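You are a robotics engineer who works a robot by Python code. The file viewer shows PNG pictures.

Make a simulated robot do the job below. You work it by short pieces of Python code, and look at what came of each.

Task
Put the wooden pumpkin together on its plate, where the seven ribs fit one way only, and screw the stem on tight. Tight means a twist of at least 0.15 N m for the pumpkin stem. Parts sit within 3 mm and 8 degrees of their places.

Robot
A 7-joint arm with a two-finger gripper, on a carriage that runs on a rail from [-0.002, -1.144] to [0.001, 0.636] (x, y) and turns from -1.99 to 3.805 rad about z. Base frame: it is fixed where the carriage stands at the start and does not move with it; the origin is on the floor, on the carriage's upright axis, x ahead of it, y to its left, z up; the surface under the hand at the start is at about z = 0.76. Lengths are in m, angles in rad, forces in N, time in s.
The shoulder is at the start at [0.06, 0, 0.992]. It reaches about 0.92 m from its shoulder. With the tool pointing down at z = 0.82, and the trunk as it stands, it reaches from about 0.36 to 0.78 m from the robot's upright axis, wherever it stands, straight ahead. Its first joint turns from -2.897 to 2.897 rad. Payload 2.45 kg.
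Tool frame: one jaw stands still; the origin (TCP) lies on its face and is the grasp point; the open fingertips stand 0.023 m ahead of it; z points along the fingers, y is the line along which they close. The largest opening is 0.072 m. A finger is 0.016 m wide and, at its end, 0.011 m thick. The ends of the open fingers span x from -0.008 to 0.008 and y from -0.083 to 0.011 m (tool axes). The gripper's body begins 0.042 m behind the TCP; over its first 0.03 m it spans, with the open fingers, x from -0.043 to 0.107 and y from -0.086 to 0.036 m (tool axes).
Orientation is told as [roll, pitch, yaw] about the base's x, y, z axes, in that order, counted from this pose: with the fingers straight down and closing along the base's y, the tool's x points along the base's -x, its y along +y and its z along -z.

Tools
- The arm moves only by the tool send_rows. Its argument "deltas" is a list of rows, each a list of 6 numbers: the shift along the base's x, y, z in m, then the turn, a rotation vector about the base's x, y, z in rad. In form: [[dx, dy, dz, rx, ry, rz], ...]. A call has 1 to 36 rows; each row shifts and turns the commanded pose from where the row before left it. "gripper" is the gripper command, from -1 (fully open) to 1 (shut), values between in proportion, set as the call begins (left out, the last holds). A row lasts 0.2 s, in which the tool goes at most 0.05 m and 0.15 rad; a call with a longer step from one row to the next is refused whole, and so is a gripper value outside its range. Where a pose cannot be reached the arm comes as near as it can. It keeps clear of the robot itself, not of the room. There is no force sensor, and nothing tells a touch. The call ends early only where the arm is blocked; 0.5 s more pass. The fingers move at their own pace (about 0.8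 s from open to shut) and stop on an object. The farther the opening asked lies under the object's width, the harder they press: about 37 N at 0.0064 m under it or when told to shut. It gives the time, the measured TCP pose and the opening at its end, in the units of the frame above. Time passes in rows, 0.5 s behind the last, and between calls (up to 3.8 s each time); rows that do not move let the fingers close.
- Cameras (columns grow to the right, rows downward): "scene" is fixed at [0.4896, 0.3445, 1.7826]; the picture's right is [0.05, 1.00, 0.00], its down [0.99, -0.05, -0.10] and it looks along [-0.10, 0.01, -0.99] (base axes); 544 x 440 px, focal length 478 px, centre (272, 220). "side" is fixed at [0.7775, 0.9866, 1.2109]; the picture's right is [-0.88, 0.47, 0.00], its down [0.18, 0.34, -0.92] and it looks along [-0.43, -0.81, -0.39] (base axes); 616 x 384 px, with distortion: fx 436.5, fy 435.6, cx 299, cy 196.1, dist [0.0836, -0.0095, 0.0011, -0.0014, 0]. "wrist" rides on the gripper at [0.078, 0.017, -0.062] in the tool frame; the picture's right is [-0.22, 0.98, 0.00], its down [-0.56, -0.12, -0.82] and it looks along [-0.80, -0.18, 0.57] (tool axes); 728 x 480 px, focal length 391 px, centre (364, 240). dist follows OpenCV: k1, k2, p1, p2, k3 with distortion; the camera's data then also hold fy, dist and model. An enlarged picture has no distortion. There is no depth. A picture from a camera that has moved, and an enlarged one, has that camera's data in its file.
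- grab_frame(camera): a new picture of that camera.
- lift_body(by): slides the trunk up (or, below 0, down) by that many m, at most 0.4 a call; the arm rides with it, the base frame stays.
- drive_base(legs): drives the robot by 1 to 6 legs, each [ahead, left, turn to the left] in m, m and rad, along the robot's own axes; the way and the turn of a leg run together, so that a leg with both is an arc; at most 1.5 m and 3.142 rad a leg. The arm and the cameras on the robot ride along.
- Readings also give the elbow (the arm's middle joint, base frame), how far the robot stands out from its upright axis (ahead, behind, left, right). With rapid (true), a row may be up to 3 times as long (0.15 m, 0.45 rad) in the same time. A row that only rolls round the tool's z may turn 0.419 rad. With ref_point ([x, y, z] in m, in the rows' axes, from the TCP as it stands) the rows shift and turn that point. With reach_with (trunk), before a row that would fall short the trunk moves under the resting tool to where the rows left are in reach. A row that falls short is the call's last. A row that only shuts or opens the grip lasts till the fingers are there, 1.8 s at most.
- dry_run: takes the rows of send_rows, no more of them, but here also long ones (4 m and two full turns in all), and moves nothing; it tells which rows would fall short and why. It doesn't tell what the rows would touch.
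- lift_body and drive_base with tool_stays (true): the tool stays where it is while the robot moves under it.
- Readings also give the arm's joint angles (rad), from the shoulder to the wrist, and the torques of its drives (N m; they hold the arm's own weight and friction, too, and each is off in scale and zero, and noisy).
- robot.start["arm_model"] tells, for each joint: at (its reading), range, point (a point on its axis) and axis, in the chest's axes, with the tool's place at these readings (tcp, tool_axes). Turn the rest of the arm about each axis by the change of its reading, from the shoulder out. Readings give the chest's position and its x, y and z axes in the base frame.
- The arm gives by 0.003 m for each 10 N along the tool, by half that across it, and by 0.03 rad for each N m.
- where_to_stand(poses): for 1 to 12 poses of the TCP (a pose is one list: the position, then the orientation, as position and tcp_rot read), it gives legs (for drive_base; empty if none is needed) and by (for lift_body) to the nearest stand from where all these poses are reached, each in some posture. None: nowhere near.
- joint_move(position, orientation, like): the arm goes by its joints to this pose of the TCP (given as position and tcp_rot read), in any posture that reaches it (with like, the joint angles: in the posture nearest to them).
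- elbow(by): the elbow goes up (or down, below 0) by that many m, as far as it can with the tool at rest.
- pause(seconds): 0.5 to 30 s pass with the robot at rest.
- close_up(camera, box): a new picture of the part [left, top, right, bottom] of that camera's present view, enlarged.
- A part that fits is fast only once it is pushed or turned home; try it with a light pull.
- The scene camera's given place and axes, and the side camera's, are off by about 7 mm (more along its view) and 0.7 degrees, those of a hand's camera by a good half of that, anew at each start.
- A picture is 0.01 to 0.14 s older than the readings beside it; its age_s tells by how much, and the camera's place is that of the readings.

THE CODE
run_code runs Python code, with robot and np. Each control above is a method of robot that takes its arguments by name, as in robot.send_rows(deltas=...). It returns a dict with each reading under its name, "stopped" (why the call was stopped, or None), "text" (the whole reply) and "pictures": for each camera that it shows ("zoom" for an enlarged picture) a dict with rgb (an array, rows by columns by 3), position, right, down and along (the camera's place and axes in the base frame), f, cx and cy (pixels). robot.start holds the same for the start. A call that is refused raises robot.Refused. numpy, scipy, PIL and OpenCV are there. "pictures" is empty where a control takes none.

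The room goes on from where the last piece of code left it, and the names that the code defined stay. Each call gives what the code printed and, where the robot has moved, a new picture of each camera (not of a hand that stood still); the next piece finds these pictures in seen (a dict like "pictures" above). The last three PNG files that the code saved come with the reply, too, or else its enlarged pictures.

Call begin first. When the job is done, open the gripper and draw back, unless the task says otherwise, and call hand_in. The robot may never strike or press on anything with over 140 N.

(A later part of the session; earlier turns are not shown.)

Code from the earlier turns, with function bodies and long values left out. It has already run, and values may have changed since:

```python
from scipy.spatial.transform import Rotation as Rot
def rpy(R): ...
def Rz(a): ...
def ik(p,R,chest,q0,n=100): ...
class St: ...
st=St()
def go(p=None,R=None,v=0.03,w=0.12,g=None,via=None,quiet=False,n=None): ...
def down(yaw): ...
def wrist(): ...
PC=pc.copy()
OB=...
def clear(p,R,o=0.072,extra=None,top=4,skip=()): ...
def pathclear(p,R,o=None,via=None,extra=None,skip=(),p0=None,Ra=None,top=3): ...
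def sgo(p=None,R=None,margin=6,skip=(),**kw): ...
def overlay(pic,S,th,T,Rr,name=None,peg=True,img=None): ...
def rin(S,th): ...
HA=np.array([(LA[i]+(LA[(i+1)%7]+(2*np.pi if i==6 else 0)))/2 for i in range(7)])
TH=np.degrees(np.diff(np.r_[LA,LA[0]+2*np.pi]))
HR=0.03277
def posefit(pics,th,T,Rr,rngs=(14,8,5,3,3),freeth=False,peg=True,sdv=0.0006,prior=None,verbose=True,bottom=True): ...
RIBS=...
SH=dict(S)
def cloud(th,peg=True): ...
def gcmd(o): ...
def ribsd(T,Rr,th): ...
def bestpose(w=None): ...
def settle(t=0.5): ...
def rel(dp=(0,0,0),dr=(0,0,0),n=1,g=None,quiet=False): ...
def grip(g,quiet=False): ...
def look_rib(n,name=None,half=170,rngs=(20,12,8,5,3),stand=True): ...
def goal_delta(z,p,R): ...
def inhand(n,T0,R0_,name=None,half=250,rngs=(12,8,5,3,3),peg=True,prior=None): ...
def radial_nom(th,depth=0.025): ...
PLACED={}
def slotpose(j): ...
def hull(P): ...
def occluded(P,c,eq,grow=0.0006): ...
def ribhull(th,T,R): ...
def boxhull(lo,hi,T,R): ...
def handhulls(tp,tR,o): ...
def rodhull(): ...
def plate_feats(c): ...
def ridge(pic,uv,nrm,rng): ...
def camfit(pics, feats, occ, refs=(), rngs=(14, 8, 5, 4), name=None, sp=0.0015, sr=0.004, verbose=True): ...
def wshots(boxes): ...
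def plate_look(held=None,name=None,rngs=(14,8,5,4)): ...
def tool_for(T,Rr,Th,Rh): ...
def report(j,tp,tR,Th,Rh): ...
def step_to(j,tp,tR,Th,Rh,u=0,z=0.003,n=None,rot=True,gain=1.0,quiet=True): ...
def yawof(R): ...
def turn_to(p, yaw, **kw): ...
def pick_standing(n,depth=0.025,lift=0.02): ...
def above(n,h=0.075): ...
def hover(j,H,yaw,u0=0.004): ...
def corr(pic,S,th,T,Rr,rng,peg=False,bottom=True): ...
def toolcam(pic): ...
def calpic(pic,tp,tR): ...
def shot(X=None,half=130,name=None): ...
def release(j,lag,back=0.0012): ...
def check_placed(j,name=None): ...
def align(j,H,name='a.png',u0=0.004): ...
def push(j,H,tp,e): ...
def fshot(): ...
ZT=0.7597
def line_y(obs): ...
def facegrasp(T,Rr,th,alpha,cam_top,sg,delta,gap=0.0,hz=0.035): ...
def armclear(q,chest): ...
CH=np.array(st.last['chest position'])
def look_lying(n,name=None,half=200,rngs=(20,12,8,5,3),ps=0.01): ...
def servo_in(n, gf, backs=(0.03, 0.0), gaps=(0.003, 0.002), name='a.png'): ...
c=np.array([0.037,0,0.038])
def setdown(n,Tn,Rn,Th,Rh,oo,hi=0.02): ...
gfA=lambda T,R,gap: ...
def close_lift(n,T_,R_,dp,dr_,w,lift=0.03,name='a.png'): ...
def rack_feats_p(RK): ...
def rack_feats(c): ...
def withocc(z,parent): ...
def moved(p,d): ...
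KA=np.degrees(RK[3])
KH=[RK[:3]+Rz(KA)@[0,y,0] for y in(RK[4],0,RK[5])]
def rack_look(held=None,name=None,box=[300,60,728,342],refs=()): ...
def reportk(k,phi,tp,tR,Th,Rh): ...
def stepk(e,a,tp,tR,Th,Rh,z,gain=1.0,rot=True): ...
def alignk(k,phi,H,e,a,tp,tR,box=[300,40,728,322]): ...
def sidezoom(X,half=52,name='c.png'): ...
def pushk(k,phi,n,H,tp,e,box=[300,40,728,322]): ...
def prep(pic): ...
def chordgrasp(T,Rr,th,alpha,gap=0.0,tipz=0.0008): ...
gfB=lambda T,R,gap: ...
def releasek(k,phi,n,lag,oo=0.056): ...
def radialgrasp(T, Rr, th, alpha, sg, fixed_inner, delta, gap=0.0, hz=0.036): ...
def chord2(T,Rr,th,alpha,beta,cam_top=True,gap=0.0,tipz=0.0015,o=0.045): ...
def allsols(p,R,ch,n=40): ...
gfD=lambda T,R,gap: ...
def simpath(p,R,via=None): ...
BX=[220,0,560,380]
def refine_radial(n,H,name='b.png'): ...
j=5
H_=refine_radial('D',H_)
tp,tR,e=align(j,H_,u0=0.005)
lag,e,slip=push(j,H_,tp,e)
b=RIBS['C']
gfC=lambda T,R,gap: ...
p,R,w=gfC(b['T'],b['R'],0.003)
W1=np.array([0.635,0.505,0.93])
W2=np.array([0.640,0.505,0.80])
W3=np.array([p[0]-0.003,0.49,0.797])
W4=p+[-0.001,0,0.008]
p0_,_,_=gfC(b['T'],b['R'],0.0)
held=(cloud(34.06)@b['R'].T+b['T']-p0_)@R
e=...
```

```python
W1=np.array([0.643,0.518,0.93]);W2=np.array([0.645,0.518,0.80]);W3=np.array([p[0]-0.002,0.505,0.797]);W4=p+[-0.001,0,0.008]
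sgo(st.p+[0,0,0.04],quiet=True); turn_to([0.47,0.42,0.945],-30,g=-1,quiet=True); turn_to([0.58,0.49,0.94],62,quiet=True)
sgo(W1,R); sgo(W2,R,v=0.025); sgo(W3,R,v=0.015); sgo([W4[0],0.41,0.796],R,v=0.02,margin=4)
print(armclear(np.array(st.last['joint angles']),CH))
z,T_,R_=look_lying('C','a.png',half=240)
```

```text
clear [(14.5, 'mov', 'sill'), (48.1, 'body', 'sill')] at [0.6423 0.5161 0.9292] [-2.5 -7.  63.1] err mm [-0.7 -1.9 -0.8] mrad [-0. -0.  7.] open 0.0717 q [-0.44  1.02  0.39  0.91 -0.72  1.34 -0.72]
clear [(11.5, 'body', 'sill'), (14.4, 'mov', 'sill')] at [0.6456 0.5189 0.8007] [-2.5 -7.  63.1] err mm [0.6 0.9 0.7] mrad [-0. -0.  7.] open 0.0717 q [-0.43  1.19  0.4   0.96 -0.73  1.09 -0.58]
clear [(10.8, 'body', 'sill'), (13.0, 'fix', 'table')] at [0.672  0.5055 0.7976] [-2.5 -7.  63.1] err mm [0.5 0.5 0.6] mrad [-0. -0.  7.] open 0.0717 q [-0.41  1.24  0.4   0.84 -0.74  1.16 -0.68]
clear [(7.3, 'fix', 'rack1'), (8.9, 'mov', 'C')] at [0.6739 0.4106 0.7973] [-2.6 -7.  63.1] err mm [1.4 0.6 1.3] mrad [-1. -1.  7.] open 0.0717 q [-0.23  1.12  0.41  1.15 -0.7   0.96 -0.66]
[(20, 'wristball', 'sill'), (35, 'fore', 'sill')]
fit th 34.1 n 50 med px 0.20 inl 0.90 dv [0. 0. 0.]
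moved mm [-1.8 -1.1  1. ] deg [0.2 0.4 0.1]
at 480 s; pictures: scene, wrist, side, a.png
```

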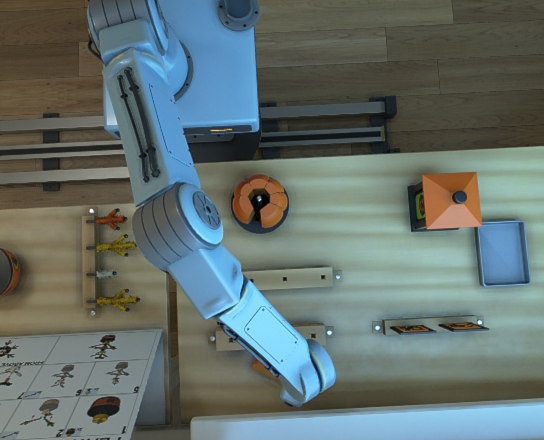

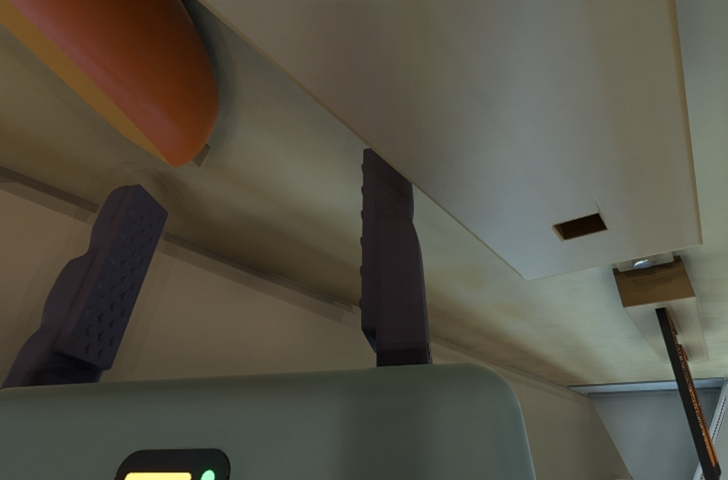

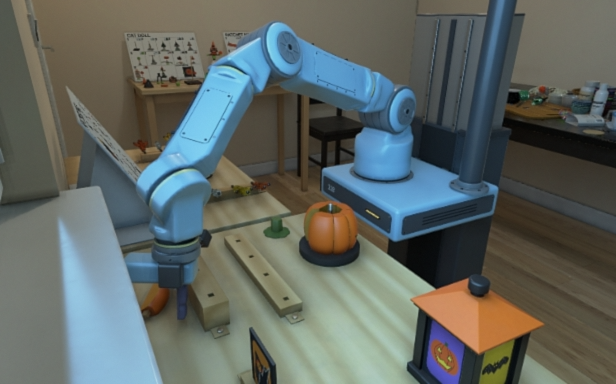

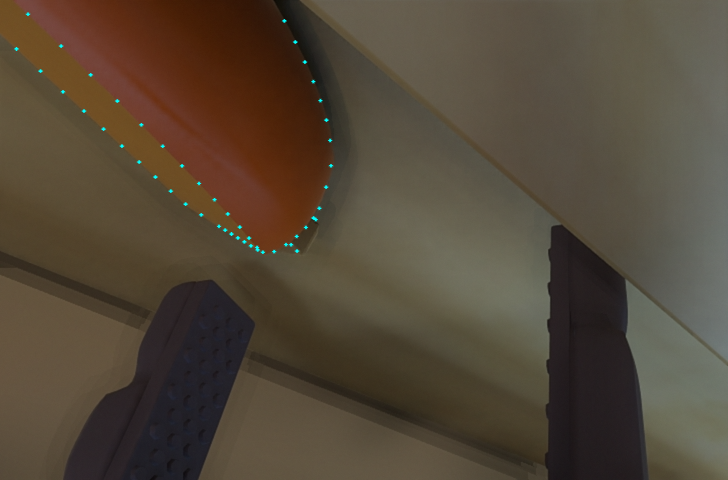

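```python
RACKH=boxhull([0.6055,0.2315,0.75],[0.6462,0.4505,0.8059],np.zeros(3),np.eye(3))
def look_lying(n,name=None,half=200,rngs=(20,12,8,5,3),ps=0.01):
    settle(); b=RIBS[n]; c=np.array([0.037,0,0.038]); z=shot(b['T']+b['R']@c,half)
    z['occ']=z['occ']+[ribhull(TH[k],*PLACED[k]) for k in PLACED]+[RACKH]
    pr=lambda T,R:np.r_[((T+R@c)[2]-(b['T']+b['R']@c)[2])/(0.0006*ps/0.01),Rot.from_matrix(R@b['R'].T).as_rotvec()/ps]
    T_,R_,_,_=posefit([z],b['th'],b['T'],b['R'],rngs=rngs,sdv=1e-5,prior=pr)
    print('moved mm',((T_+R_@c-b['T']-b['R']@c)*1e3).round(1),'deg',np.degrees(Rot.from_matrix(R_@b['R'].T).as_rotvec()).round(1))
    if name: overlay(z,SH,b['th'],T_,R_,name)
    return z,T_,R_
go([W4[0]-0.001,W4[1]+0.003,0.794],v=0.015)
z,T_,R_=look_lying('C',half=250); p,R,w=gfC(T_,R_,0.002); dp,dr_=goal_delta(z,p,R); print(dp*1e3,dr_*1e3,clear(z['tp'],z['tR'],0.072,top=5))
assert np.linalg.norm(dp)<0.013
grip(gcmd(0.042),quiet=True); rel(dp,dr_*0.5,n=2)
z,T_,R_=look_lying('C','a.png',half=250,rngs=(12,8,5,3)); p,R,w=gfC(T_,R_,0.0); dp,dr_=goal_delta(z,p,R); print(dp*1e3,dr_*1e3,clear(z['tp'],z['tR'],0.042,top=6))
```

```text
at [0.671  0.3548 0.7937] [-2.6 -6.9 63.1] err mm [-0.5  0.6 -0.3] mrad [-1. -0.  7.] open 0.0717 q [-0.13  1.07  0.41  1.29 -0.69  0.87 -0.68]
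fit th 34.1 n 75 med px 0.09 inl 0.99 dv [0. 0. 0.]
moved mm [-0.2 -0.5  0.5] deg [0.3 0.3 0.2]
[ 2.7169 -4.0544 -7.2854] [ 0.7908 -0.0037 -1.8922] [(6.0, 'fix', 'C'), (6.4, 'fix', 'rack1'), (9.9, 'fix', 'table'), (13.6, 'mov', 'table'), (15.0, 'body', 'sill')]
at [0.6749 0.3507 0.7871] [-2.5 -6.9 62.9] err mm [0.9 0.2 0.4] mrad [-2.  2.  5.] open 0.0416 q [-0.13  1.09  0.41  1.28 -0.69  0.87 -0.69]
fit th 34.1 n 64 med px 0.13 inl 1.00 dv [ 0. -0.  0.]
moved mm [-1.3  0.4  0.2] deg [0.2 0.2 0.1]
[ 0.3224 -0.1671 -0.3389] [ 1.0457  0.1584 -2.3334] [(1.8, 'fix', 'C'), (2.8, 'fix', 'table'), (4.3, 'mov', 'C'), (5.1, 'mov', 'table'), (8.8, 'fix', 'rack1'), (12.3, 'wr', 'sill')]
at 483 s; pictures: scene, wrist, side, a.png
```

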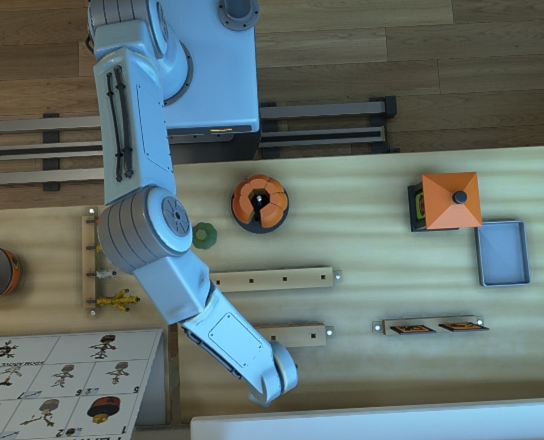

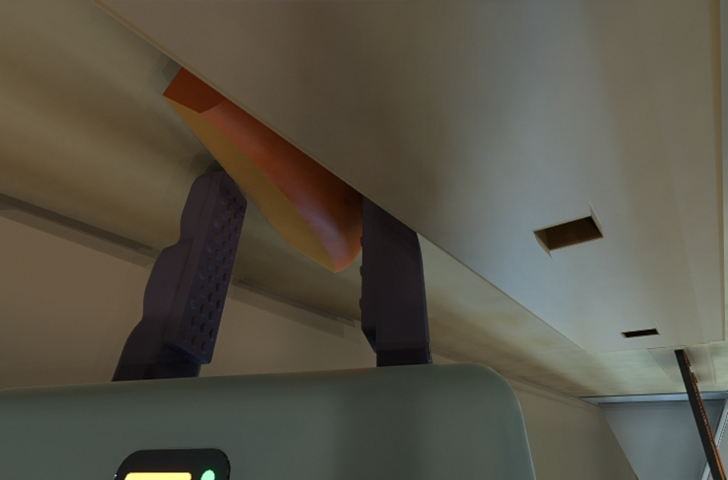

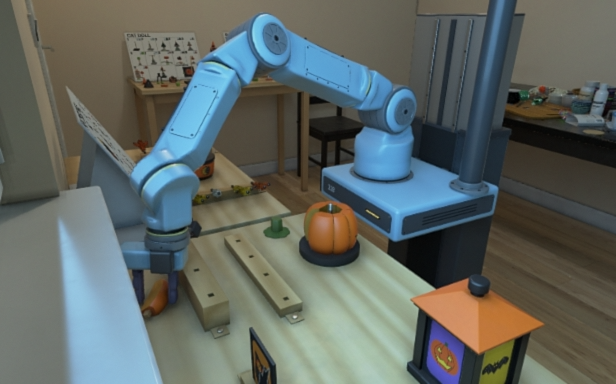

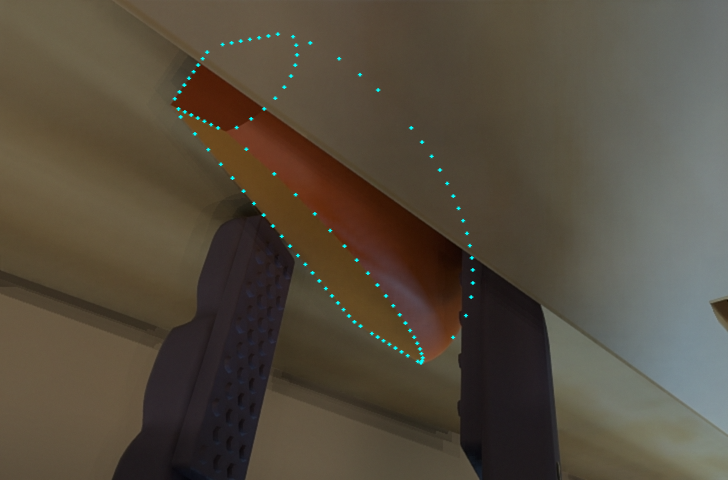

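```python
st.K=0; rel(dp,quiet=True); settle(); tp,tR=bestpose(wrist()); Th,Rh=tR.T@(T_-tp),tR.T@R_
grip(1); assert 0.03<st.last['opening']<0.037
rel([0,0,0.008],n=2); st.K=0.4; OB.pop('C'); st.held=cloud(34.06)@Rh.T+Th
sgo([st.p[0]-0.001,0.505,0.797],v=0.02,margin=5)
Th0,Rh0=Th,Rh; Th,Rh=inhand('C',Th,Rh,'a.png'); print('shift in hand',(Th+Rh@c-Th0-Rh0@c)*1e3,np.degrees(Rot.from_matrix(Rh@Rh0.T).as_rotvec())); st.held=cloud(34.06)@Rh.T+Th
sgo(W2,v=0.015); sgo([0.64,0.515,0.90],v=0.025)
RC0_=RIBS['C']['R']; cC=RIBS['C']['T']+RC0_@c
for dyaw in(60,80,100,117):
    for xy in[(0.43,0.51),(0.44,0.53)]:
        Rn=Rz(dyaw)@RC0_; Tn=np.r_[xy,cC[2]]-Rn@c
        p,R=tool_for(Tn,Rn,Th,Rh); c1=clear(p,R,0.05,st.held,top=1,skip=('table',))[0]
        p2,R2,_,e1,e2=chord2(Tn,Rn,34.06,22,0,True,0.002); c2=clear(p2,R2,0.05,top=1,skip=('table',))[0]
        print(dyaw,xy,c1,c2,np.degrees(rpy(R2)).round(0),e1,e2)
Th_,Rh_=R2.T@(Tn-p2),R2.T@Rn
for k,phi in((2,-90),(1,-90),(1,180),(0,180),(2,180)):
    Rr=Rz(phi+KA); p,R=tool_for(KH[k]-Rr@[HR,0,0],Rr,Th_,Rh_); print(k,phi,R[:,2].round(2),clear(p,R,0.05,top=2))
    for m,q in allsols(p,R,CH,25): print('    ',round(m,2),q.round(2),armclear(q,CH)[0])
```

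```text
at [0.6752 0.3508 0.7864] [-2.5 -6.9 63. ] err mm [ 0.6  0.4 -0.2] mrad [-2.  1.  5.] open 0.0341 q [-0.13  1.09  0.41  1.27 -0.69  0.87 -0.69]
at [0.675  0.3503 0.7944] [-2.5 -6.9 63. ] err mm [ 0.3 -0.1 -0.2] mrad [-1.  0.  5.] open 0.0341 q [-0.12  1.07  0.41  1.28 -0.69  0.88 -0.7 ]
clear [(9.2, 'fix', 'rack1'), (9.3, 'held', 'table')] at [0.674  0.5049 0.7973] [-2.6 -6.9 63. ] err mm [ 0.3 -0.1  0.3] mrad [-3.  0.  5.] open 0.0341 q [-0.42  1.24  0.37  0.83 -0.7   1.16 -0.7 ]
fit th 34.1 n 92 med px 0.13 inl 0.90 dv [-0. -0.  0.]
shift in hand [ 0.0404  1.1725 -1.5318] [-0.1981 -0.1403 -0.1653]
clear [(10.4, 'body', 'sill'), (13.8, 'held', 'table')] at [0.6442 0.5189 0.7989] [-2.6 -6.9 63. ] err mm [-0.8  0.9 -1.1] mrad [-3.  0.  5.] open 0.0341 q [-0.43  1.19  0.4   0.97 -0.73  1.08 -0.57]
clear [(13.4, 'body', 'sill'), (17.6, 'held', 'rack1')] at [0.6401 0.5144 0.9005] [-2.5 -6.9 63. ] err mm [ 0.1 -0.6  0.5] mrad [-2.  1.  5.] open 0.0341 q [-0.42  1.04  0.4   0.97 -0.73  1.25 -0.66]
60 (0.43, 0.51) (25.1, 'cam', 'p4') (15.8, 'cam', 'rack0') [  0. -22. 122.] [ 0.2 -2.  15.7] [ -0.2 -37.2  14.9]
60 (0.44, 0.53) (29.0, 'cam', 'p3') (10.2, 'cam', 'rack0') [  0. -22. 122.] [ 0.2 -2.  15.7] [ -0.2 -37.2  14.9]
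80 (0.43, 0.51) (29.7, 'held', 'rack0') (10.0, 'cam', 'rack0') [  0. -22. 142.] [ 0.2 -2.  15.7] [ -0.2 -37.2  14.9]
80 (0.44, 0.53) (34.5, 'held', 'rack0') (10.0, 'cam', 'rack0') [  0. -22. 142.] [ 0.2 -2.  15.7] [ -0.2 -37.2  14.9]
100 (0.43, 0.51) (31.2, 'held', 'rack0') (10.0, 'cam', 'rack0') [  0. -22. 162.] [ 0.2 -2.  15.7] [ -0.2 -37.2  14.9]
100 (0.44, 0.53) (38.3, 'cam', 'rack0') (11.5, 'cam', 'rack0') [  0. -22. 162.] [ 0.2 -2.  15.7] [ -0.2 -37.2  14.9]
117 (0.43, 0.51) (36.7, 'held', 'rack0') (16.7, 'cam', 'rack0') [  0. -22. 179.] [ 0.2 -2.  15.7] [ -0.2 -37.2  14.9]
117 (0.44, 0.53) (40.4, 'cam', 'rack0') (20.2, 'cam', 'rack0') [  0. -22. 179.] [ 0.2 -2.  15.7] [ -0.2 -37.2  14.9]
2 -90 [ 0.89  0.26 -0.38] [(16.5, 'wr', 'p3'), (19.6, 'wr', 'p1')]
     0.0 [-0.15  0.95  0.48  2.01  0.67 -1.23  3.  ] (-5, 'wristball', 'p3')
     0.5 [-0.87  0.95 -0.47  2.01  0.42 -1.02 -2.5 ] (-5, 'wristball', 'p3')
1 -90 [ 0.89  0.26 -0.38] [(25.2, 'fix', 'rack1'), (25.2, 'mov', 'rack1')]
     0.44 [-0.88  1.01 -0.69  2.13  0.26 -1.21 -2.18] (8, 'wristball', 'p1')
     0.06 [ 0.12  0.97  0.61  2.13  0.52 -1.27  2.95] (8, 'wristball', 'p1')
     0.1 [-0.79  0.96 -0.57  2.13  2.76  1.2   0.17] (8, 'wristball', 'p1')
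1 180 [ 0.26 -0.89 -0.38] [(17.3, 'side', 'rack1'), (25.3, 'fix', 'rack1')]
     0.05 [-0.83  1.15 -0.29  1.29  2.82 -1.65  2.87] (36, 'wristball', 'cards')
     0.92 [-0.8   1.14 -0.24  1.29 -1.37  1.68 -1.26] (36, 'wristball', 'cards')
0 180 [ 0.26 -0.89 -0.38] [(17.3, 'side', 'rack1'), (25.3, 'fix', 'rack1')]
     1.02 [-0.5   1.04  0.1   1.53 -1.73  1.74 -1.07] (48, 'wristball', 'rack1')
     0.0 [-0.96  1.16 -0.68  1.53  2.86 -1.21  2.59] (48, 'wristball', 'rack1')
     0.19 [-0.2   1.13  0.59  1.53  2.45 -2.22 -2.81] (48, 'wristball', 'rack1')
2 180 [ 0.26 -0.89 -0.38] [(9.1, 'wr', 'cards'), (25.3, 'fix', 'rack1')]
     0.8 [-0.78  1.26 -0.04  0.97 -1.63  2.05 -1.49] (12, 'wristball', 'cards')
     0.0 [-0.62  1.28  0.35  0.97  2.75 -2.32 -3.  ] (12, 'wristball', 'cards')
at 491 s; pictures: scene, wrist, side, a.png
```

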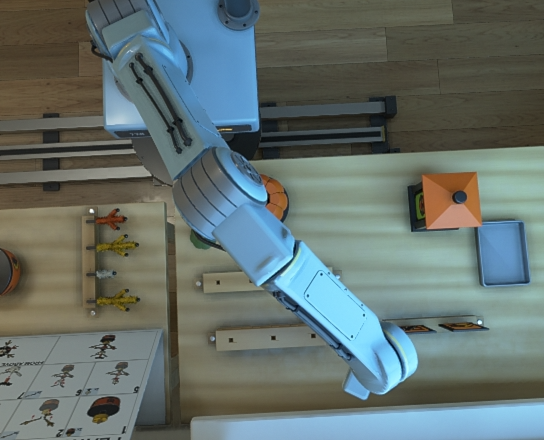

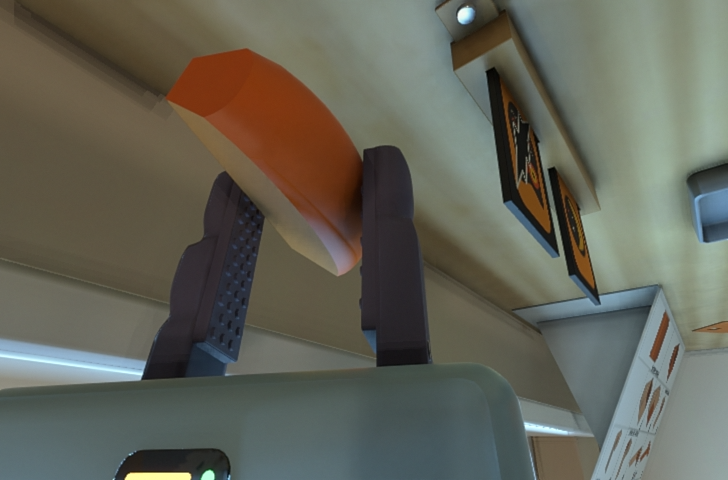

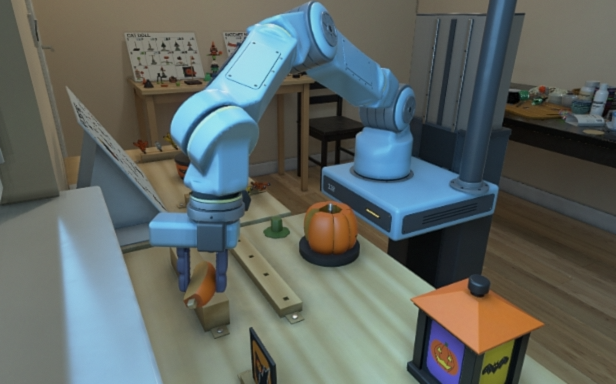

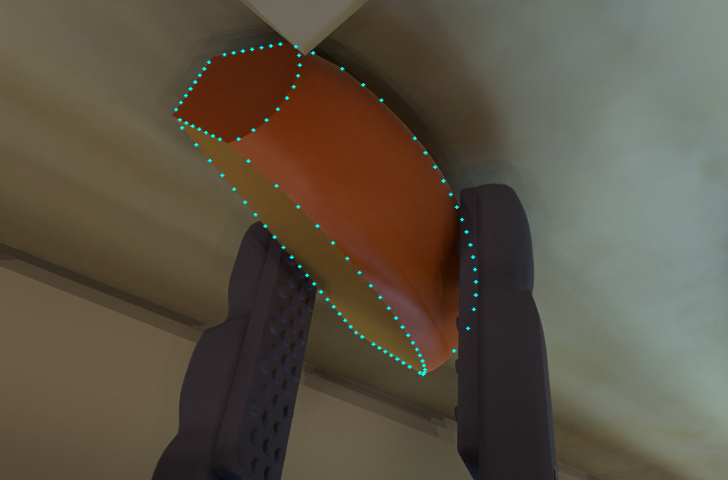

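```python
Rn=Rz(110)@RC0_; Tn=np.r_[0.44,0.525,cC[2]]-Rn@c; Tn=Tn+[0,0,ZT+0.0008-(cloud(34.06)@Rn.T+Tn)[:,2].min()]
p,R=tool_for(Tn,Rn,Th,Rh); print(clear(p,R,0.034,st.held,top=3))
sgo([0.58,0.50,0.92],quiet=True); m,q=simpath(p+[0,0,0.10],R); sgo(p+[0,0,0.10],R)
sgo(p+[0,0,0.02],R,v=0.02); go(p+[0,0,0.003],R,n=3,quiet=True); st.K=0; go(p+[0,0,-0.0005],R,n=2)
grip(gcmd(0.046),quiet=True); rel(st.R[:,1]*0.003+[0,0,0.0005],quiet=True); st.held=None; rel(-st.R[:,2]*0.04,n=4); st.K=0.4
RIBS['C']['T'],RIBS['C']['R']=Tn,Rn
z,T_,R_=look_lying('C',ps=0.05); RIBS['C']['T'],RIBS['C']['R']=T_,R_; OB['C']=ribsd(T_,R_,34.06)
gfC=lambda T,R,gap:chord2(T,R,34.06,22,0,True,gap,0.0015,0.046)[:3]
p,R,w=gfC(T_,R_,0.004); print(p,np.degrees(rpy(R)),clear(p,R,0.046))
sgo(p-R[:,2]*0.055,R)
z,T_,R_,dp,dr_=servo_in('C',gfC,backs=(0.03,0.001),gaps=(0.004,0.003))
```

```text
[(0.7, 'fix', 'table'), (0.8, 'held', 'table'), (3.0, 'mov', 'table')]
[-0.21  0.89  0.87  1.69 -0.95  1.08 -2.  ] 0.0 (155, 'wristball', 'wall') | every row is in reach
clear [(56.8, 'held', 'cards'), (70.7, 'body', 'lantern')] at [0.4381 0.5052 0.8836] [ -3.2  -6.3 173.1] err mm [ 1.3 -1.1 -1.1] mrad [ 2. -7.  6.] open 0.0341 q [-0.21  0.89  0.87  1.68 -0.96  1.08 -2.  ]
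clear [(20.7, 'fix', 'table'), (20.8, 'held', 'table')] at [0.4385 0.506  0.805 ] [ -3.2  -6.3 173.1] err mm [ 1.6 -0.3  0.3] mrad [ 2. -7.  6.] open 0.0341 q [-0.26  1.01  0.78  1.7  -1.01  0.92 -1.9 ]
at [0.4362 0.5061 0.7853] [ -3.1  -6.3 173.2] err mm [-0.6 -0.2  1.1] mrad [ 1. -7.  9.] open 0.0341 q [-0.26  1.05  0.77  1.7  -1.05  0.9  -1.86]
at [0.4408 0.5001 0.8242] [ -3.1  -6.3 173.2] err mm [-0.  -0.6 -0. ] mrad [ 1. -7.  9.] open 0.0458 q [-0.23  0.98  0.81  1.71 -1.02  0.96 -1.92]
fit th 34.1 n 82 med px 0.23 inl 0.96 dv [-0. -0.  0.]
moved mm [0.9 0.1 1.6] deg [-0.8 -0.6  0.1]
[0.4411 0.5017 0.7875] [  0.    -22.    172.466] [(3.4, 'fix', 'table'), (3.4, 'mov', 'table'), (4.0, 'fix', 'C'), (5.8, 'mov', 'C')]
clear [(20.6, 'fix', 'C'), (25.0, 'mov', 'C')] at [0.4603 0.4987 0.8392] [  0.1 -21.8 172.7] err mm [-1.3 -0.3  0.7] mrad [-1. -3.  5.] open 0.0458 q [-0.18  1.1   0.89  1.47 -0.89  1.32 -2.29]
fit th 34.1 n 81 med px 0.21 inl 0.94 dv [ 0.  0. -0.]
moved mm [-0.2 -0.2 -0.2] deg [ 0.   0.1 -0. ]
step [ -8.8   1.2 -24. ] [ 1.  4. -5.]
fit th 34.1 n 101 med px 0.17 inl 0.93 dv [ 0. -0. -0.]
moved mm [-0.9  0.7 -0.4] deg [0.4 0.7 0.4]
step [-11.5   3.5 -26.7] [1. 6. 3.]
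fit th 34.1 n 86 med px 0.22 inl 0.88 dv [ 0. -0. -0.]
moved mm [-1.6  0.6 -1.7] deg [0.4 0.7 0.5]
left [-0.5  2.8 -1.4] [-0. -5.  3.] clear [(2.4, 'fix', 'C'), (3.6, 'fix', 'table'), (3.6, 'mov', 'table'), (7.1, 'mov', 'C')]
at 507 s; pictures: scene, wrist, side, a.png
```

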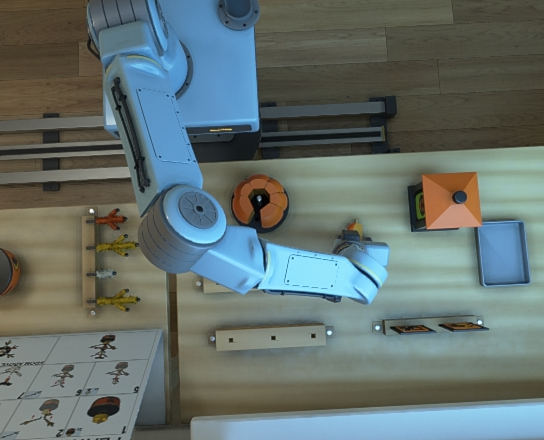

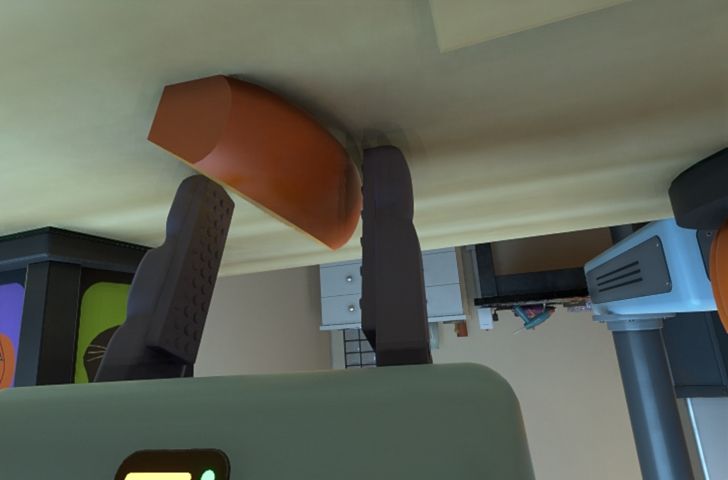

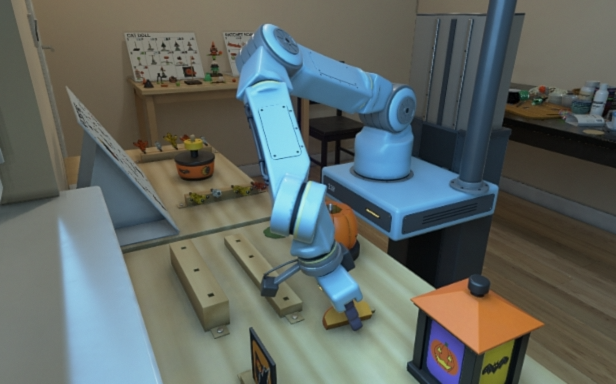

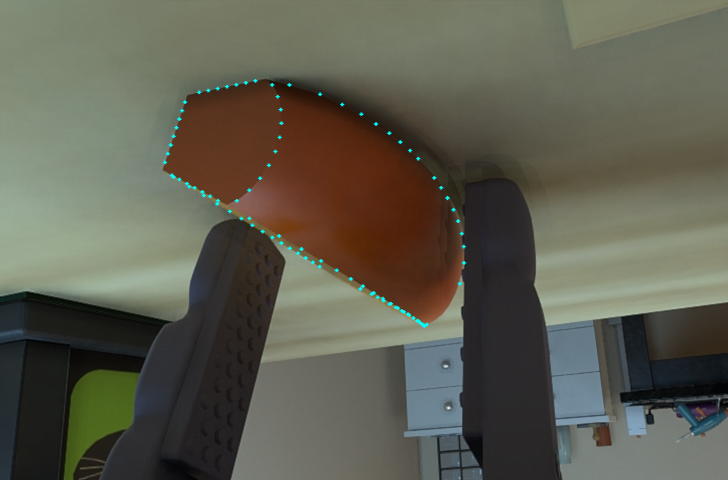

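```python
dp[2]=-0.001
st.K=0; rel(dp*0.9,dr_*0.5,quiet=True); settle(); grip(gcmd(0.039),quiet=True); grip(1); settle(); tp,tR=bestpose(wrist())
Th0,Rh0=tR.T@(T_-tp),tR.T@R_; upt=tR.T@np.array([0,0,1.]); a_=np.radians(34.06/2); nface=np.array([-np.sin(a_),np.cos(a_),0])
prC=lambda T,R:np.r_[(R[:,2]@upt)/0.003,R[1,2]/0.003,(R@np.array([np.cos(a_),np.sin(a_),0]))@upt/0.015]
rel([0,0,0.03],n=4); st.K=0.4
T1,R1=inhand('C',Th0,Rh0,rngs=(20,12,8,5,3)); Th,Rh=inhand('C',Th0,Rh0,'a.png',rngs=(20,12,8,5,3,3),prior=prC)
tipv=np.array([HR,0,-0.012]); print('free vs prior tip',(T1+R1@tipv)*1e3,(Th+Rh@tipv)*1e3,prC(T1,R1),prC(Th,Rh))
OB.pop('C'); st.held=cloud(34.06)@Rh.T+Th
sgo(st.p+[0.01,0,0.10],quiet=True)
k=1; phi=180; Rr=Rz(phi+KA); p,R=tool_for(KH[k]-Rr@[HR,0,0],Rr,Th,Rh); m,q=simpath(p+[0,0,0.085],R); print(armclear(ik(p,R,CH,q)[0],CH),clear(p,R,0.05,top=3)); assert m>30
sgo(p+[0,0,0.085],R,v=0.025,w=0.08)
T1,R1=inhand('C',Th,Rh,rngs=(8,5,3)); T2,R2=inhand('C',Th,Rh,'b.png',rngs=(8,5,3,3),prior=prC); print('free vs prior tip',(T1+R1@tipv)*1e3,(T2+R2@tipv)*1e3,prC(T1,R1))
```

```text
at [0.4391 0.5061 0.7871] [  0.1 -22.2 172.7] err mm [-1.2  0.2  0. ] mrad [-2. -3.  6.] open 0.0339 q [-0.21  1.17  0.86  1.52 -0.9   1.2  -2.2 ]
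at [0.4407 0.5052 0.8169] [  0.1 -22.2 172.7] err mm [ 0.4 -0.7 -0.1] mrad [-2. -3.  6.] open 0.0339 q [-0.2   1.12  0.88  1.52 -0.88  1.24 -2.22]
fit th 34.1 n 93 med px 0.15 inl 0.91 dv [ 0. -0.  0.]
fit th 34.1 n 93 med px 0.12 inl 0.89 dv [ 0. -0.  0.]
free vs prior tip [-43.3775 -21.8628  35.5807] [-43.2811 -22.2107  35.7553] [-0.3861 -2.0364  0.0465] [ 0.4812 -0.4892  0.0134]
[-0.67  0.98  0.    1.31 -1.66  1.93 -1.39] 0.0 (94, 'wristball', 'cards') | every row is in reach
[(34, 'wristball', 'cards'), (49, 'fore', 'cards')] [(17.5, 'side', 'rack1'), (25.2, 'fix', 'rack1'), (26.0, 'mov', 'rack1')]
clear [(64.7, 'held', 'rack1'), (69.4, 'body', 'sill')] at [0.5994 0.3572 0.9319] [  0.7  68.1 107.5] err mm [-0.5  1.6 -0.7] mrad [-9.  4.  2.] open 0.0339 q [-0.68  0.99 -0.01  1.29 -1.66  1.93 -1.41]
fit th 34.1 n 93 med px 0.16 inl 0.88 dv [-0. -0.  0.]
fit th 34.1 n 93 med px 0.16 inl 0.87 dv [-0. -0.  0.]
free vs prior tip [-43.1882 -21.9463  35.5214] [-43.1893 -22.1639  35.6063] [ 0.2217 -1.2207 -0.0658]
at 518 s; pictures: scene, wrist, side, a.png, b.png
```

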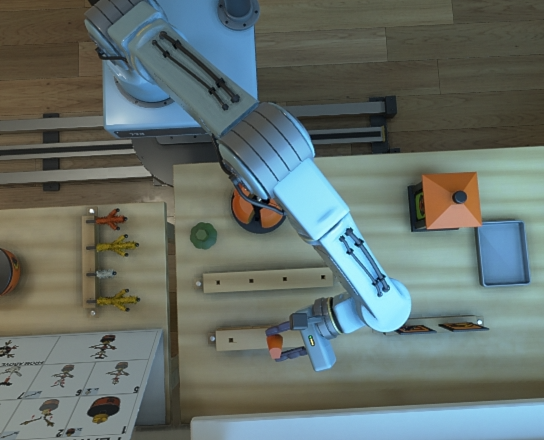

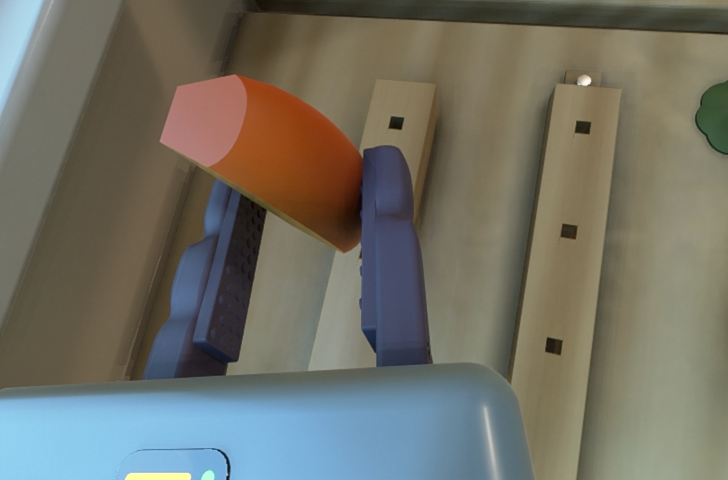

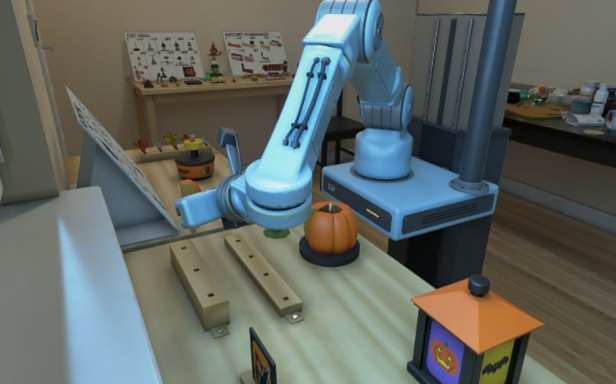

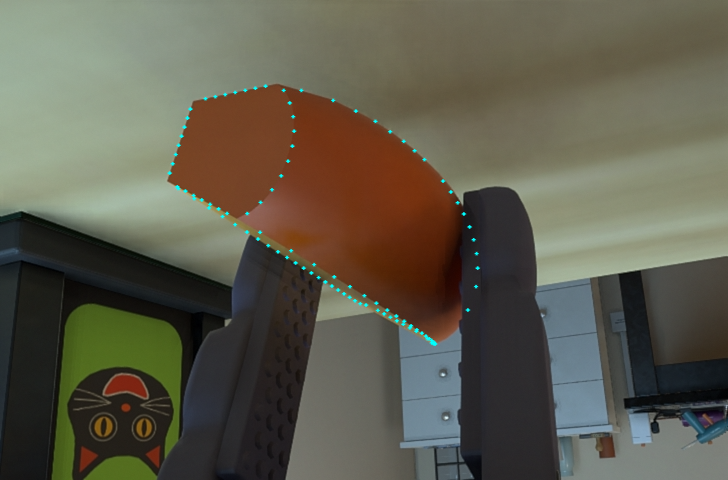

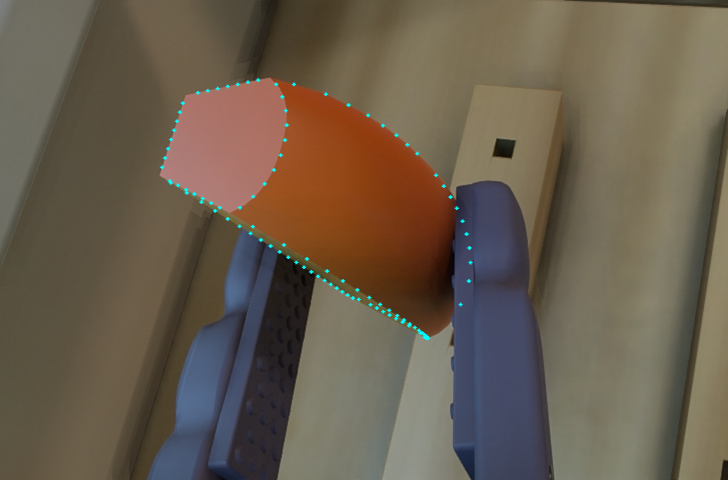

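```python
Th,Rh=T2,R2; HC_=(34.06,Th,Rh)
tp,tR=rack_look(HC_,box=BX); e,a=reportk(k,phi,tp,tR,Th,Rh)
stepk(e,a,tp,tR,Th,Rh,0.022); tp,tR=rack_look(HC_,'a.png',box=BX); e,a=reportk(k,phi,tp,tR,Th,Rh); print(armclear(np.array(st.last['joint angles']),CH))
tp,tR,e,a=alignk(k,phi,HC_,e,a,tp,tR,BX)
assert np.abs(e[:2]).max()<0.0008
lag,e,a=pushk(k,phi,'C',HC_,tp,e,BX)
```

```text
cam n [71  0  0] med 0.17 inl 1.00 dx [ 0.2  0.9  0.1  1.1 -0.3 -1.5] sd [0.3 0.4 0.6 1.8 1.9 1.3]
peg tip off hole (x,y,z) mm [-0.09  2.01 72.36] tilt mrad [-6.1  4.5  1.7]
cam n [74  0  0] med 0.23 inl 1.00 dx [ 0.5  1.1  0.5  1.2 -0.4 -2.1] sd [0.2 0.4 0.5 1.8 1.9 1.3]
peg tip off hole (x,y,z) mm [-0.1   0.34 21.82] tilt mrad [2.  3.8 0.8]
[(54, 'wristball', 'cards'), (69, 'fore', 'cards')]
cam n [63  0  0] med 0.23 inl 1.00 dx [ 0.5  1.1  0.6  1.8 -0.7 -3. ] sd [0.2 0.4 0.5 1.8 2.  1.3]
peg tip off hole (x,y,z) mm [-0.02 -0.72  3.06] tilt mrad [2.2 4.4 0.6]
cam n [65  0  0] med 0.24 inl 1.00 dx [ 0.2  1.1  0.2  1.6 -0.4 -2.3] sd [0.2 0.4 0.5 1.8 2.  1.3]
peg tip off hole (x,y,z) mm [-0.02  0.45  3.26] tilt mrad [2.2 4.4 0.4]
cam n [65  0  0] med 0.28 inl 1.00 dx [ 0.1  1.1  0.2  1.6 -0.4 -2.3] sd [0.2 0.4 0.5 1.8 2.  1.3]
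peg tip off hole (x,y,z) mm [-0.03  0.49  3.34] tilt mrad [2.3 4.4 0.4]
cam n [65  0  0] med 0.28 inl 1.00 dx [ 0.4  1.1  0.3  1.7 -0.5 -2.5] sd [0.2 0.4 0.5 1.8 2.  1.3]
peg tip off hole (x,y,z) mm [-0.03 -0.62  2.12] tilt mrad [1.9 4.7 0.4]
cam n [65  0  0] med 0.24 inl 1.00 dx [ 0.6  0.9  0.4  1.3 -0.6 -1.8] sd [0.2 0.4 0.5 1.8 2.  1.3]
peg tip off hole (x,y,z) mm [0.02 0.4  3.16] tilt mrad [2.5 4.4 0.3]
cam n [63  0  0] med 0.25 inl 1.00 dx [ 0.2  0.9  0.7  1.5 -0.6 -2.8] sd [0.2 0.4 0.5 1.8 2.  1.3]
lag mm -0.8 peg tip off hole (x,y,z) mm [ 0.08 -0.67 -2.22] tilt mrad [3.4 4.2 0.9]
cam n [61  0  0] med 0.31 inl 1.00 dx [ 0.7  0.4  0.8  1.4 -0.7 -2.6] sd [0.2 0.4 0.5 1.8 2.  1.3]
lag mm -0.4 peg tip off hole (x,y,z) mm [-0.17 -0.15 -7.08] tilt mrad [3.5 4.  0.9]
cam n [54  0  0] med 0.21 inl 1.00 dx [ 0.5  0.9  0.4 -0.1 -0.5  0.9] sd [0.2 0.4 0.4 1.8 2.  1.4]
lag mm 0.4 peg tip off hole (x,y,z) mm [ -0.21  -0.74 -12.37] tilt mrad [0.  3.1 4.2]
cam n [54  0  0] med 0.20 inl 1.00 dx [ 0.3  0.8  0.3 -0.1 -0.4  1. ] sd [0.2 0.4 0.4 1.8 2.  1.4]
lag mm -0.5 peg tip off hole (x,y,z) mm [ -0.16  -0.7  -12.33] tilt mrad [-0.6 -1.9  3.6]
fit th 34.1 n 93 med px 0.24 inl 0.85 dv [ 0. -0.  0.]
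slip [-0.02  0.   -0.02] [ 1. -1. -0.]
peg tip off hole (x,y,z) mm [ -0.19  -0.63 -12.34] tilt mrad [ 0.4 -1.5  4.6]
at 530 s; pictures: scene, wrist, side, a.png, b.png, c.png
```

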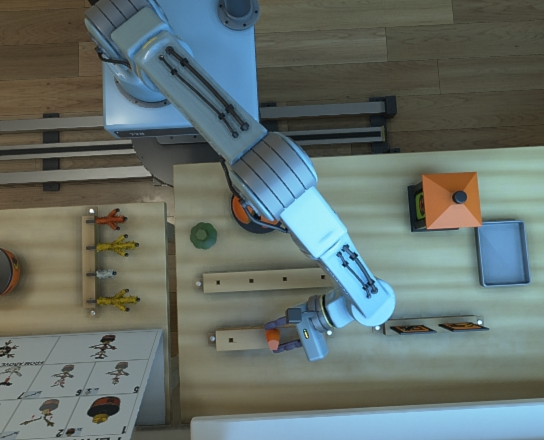

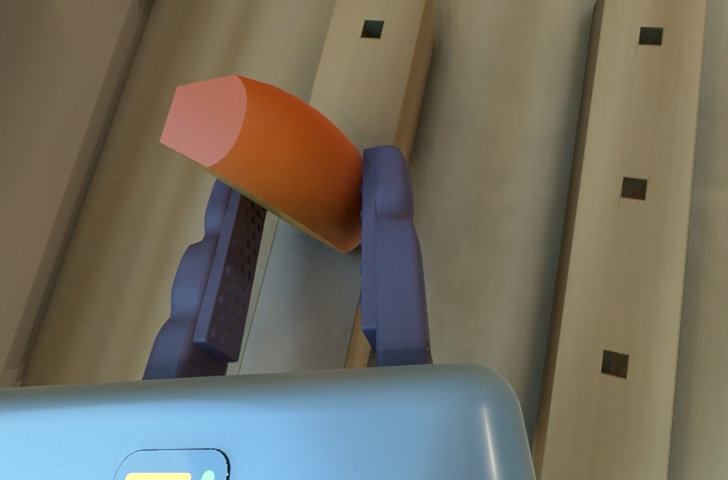

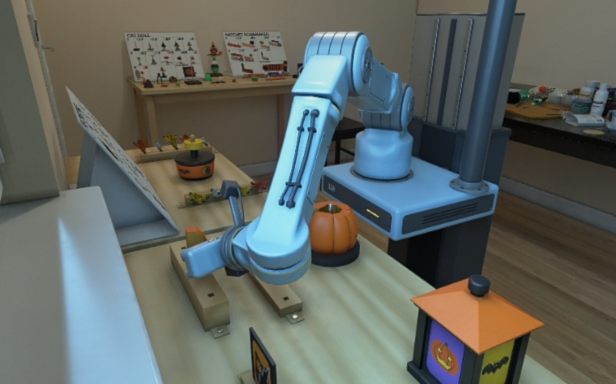

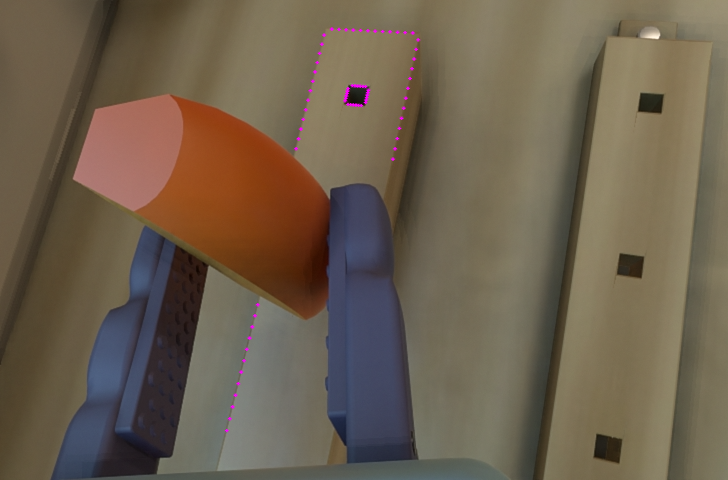

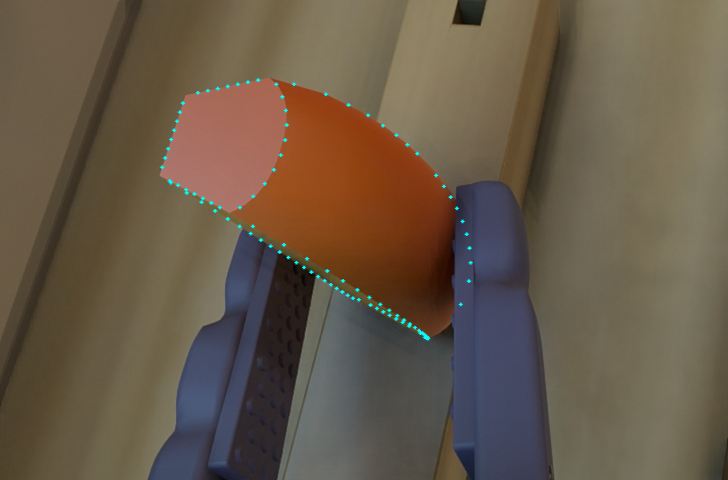

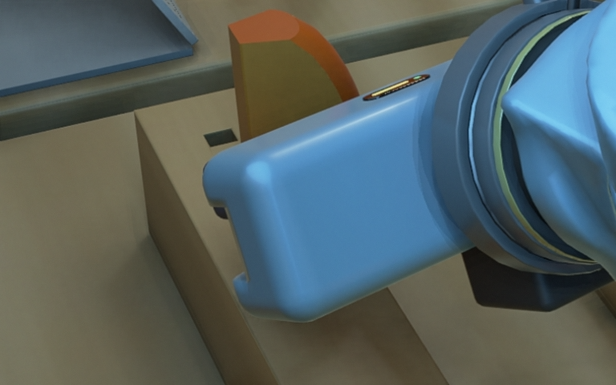

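```python
releasek(k,phi,'C',lag,0.054)
p,R=above('C'); pm=np.array([0.59,0.37,0.96]); m,q=simpath(pm,down(0)); sgo(pm,down(0),w=0.1); turn_to(p+[-0.01,0,0.01],yawof(R),quiet=True); sgo(p,R)
H_=pick_standing('C'); H_=refine_radial('C',H_)
```

```text
clear [(5.5, 'fix', 'C'), (11.4, 'mov', 'C')] at [0.5903 0.3626 0.8917] [ -0.2  67.8 106.6] err mm [-0.5 -0.7  0.2] mrad [-8.  4.  3.] open 0.0541 q [-0.69  1.04  0.01  1.31 -1.64  1.9  -1.31]
clear [(11.2, 'mov', 'C'), (18.4, 'fix', 'C')] at [0.5861 0.3754 0.9521] [ -0.1  67.7 106.7] err mm [-0.4 -0.9 -0.2] mrad [-6.  6.  3.] open 0.0541 q [-0.72  0.96 -0.01  1.29 -1.66  1.99 -1.45]
[-0.21  0.72  0.38  1.44 -0.62  1.22  0.31] 0.0 (99, 'wristball', 'wall') | every row is in reach
clear [(41.7, 'fix', 'C'), (45.1, 'mov', 'C')] at [0.5909 0.3706 0.9601] [0.3 0.2 0.3] err mm [0.9 0.6 0.1] mrad [6. 4. 5.] open 0.0541 q [-0.2   0.72  0.39  1.43 -0.62  1.23  0.3 ]
clear [(25.0, 'fix', 'C'), (25.5, 'mov', 'C')] at [0.6386 0.3461 0.9325] [  0.1   0.2 -89.9] err mm [-0.1  0.  -1.1] mrad [ 3. -2.  6.] open 0.0541 q [-0.38  0.81 -0.02  1.29 -0.32  1.22  1.59]
fit th 34.1 n 115 med px 0.12 inl 0.90 dv [-0.  0.  0.]
[  1.0745  -0.8408 -16.1196] [-3.0389  5.2922  6.4778]
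fit th 34.1 n 122 med px 0.14 inl 0.92 dv [0. 0. 0.]
[ -0.2078  -0.685  -58.2356] [-3.2708  3.7202  1.2947]
fit th 34.1 n 110 med px 0.36 inl 0.87 dv [ 0.  0. -0.]
[-3.0357  0.0266 -1.2534] [-2.8482  3.4942 -6.7311]
at [0.6365 0.3452 0.8574] [  0.1   0.2 -89.7] err mm [-0.2  0.2 -0.6] mrad [ 3. -2.  2.] open 0.0333 q [-0.36  0.9   0.01  1.35 -0.29  1.03  1.66]
at [0.6362 0.3459 0.8944] [  0.1   0.2 -89.7] err mm [-0.5  1.  -1.6] mrad [ 3. -2.  2.] open 0.0325 q [-0.36  0.85  0.    1.34 -0.3   1.12  1.63]
fit th 34.1 n 88 med px 0.40 inl 0.81 dv [0. 0. 0.]
in hand [-0.7028  0.4171 -0.332 ] [ 2.7096 -5.513   8.0471]
fit th 34.1 n 88 med px 0.41 inl 0.81 dv [ 0. -0. -0.]
in hand [-0.5426  0.5063 -0.3374] [-0.3007 -4.1549  1.7102] tip change [-0.0315  0.1243  0.0928]
at 551 s; pictures: scene, wrist, side, a.png, b.png
```

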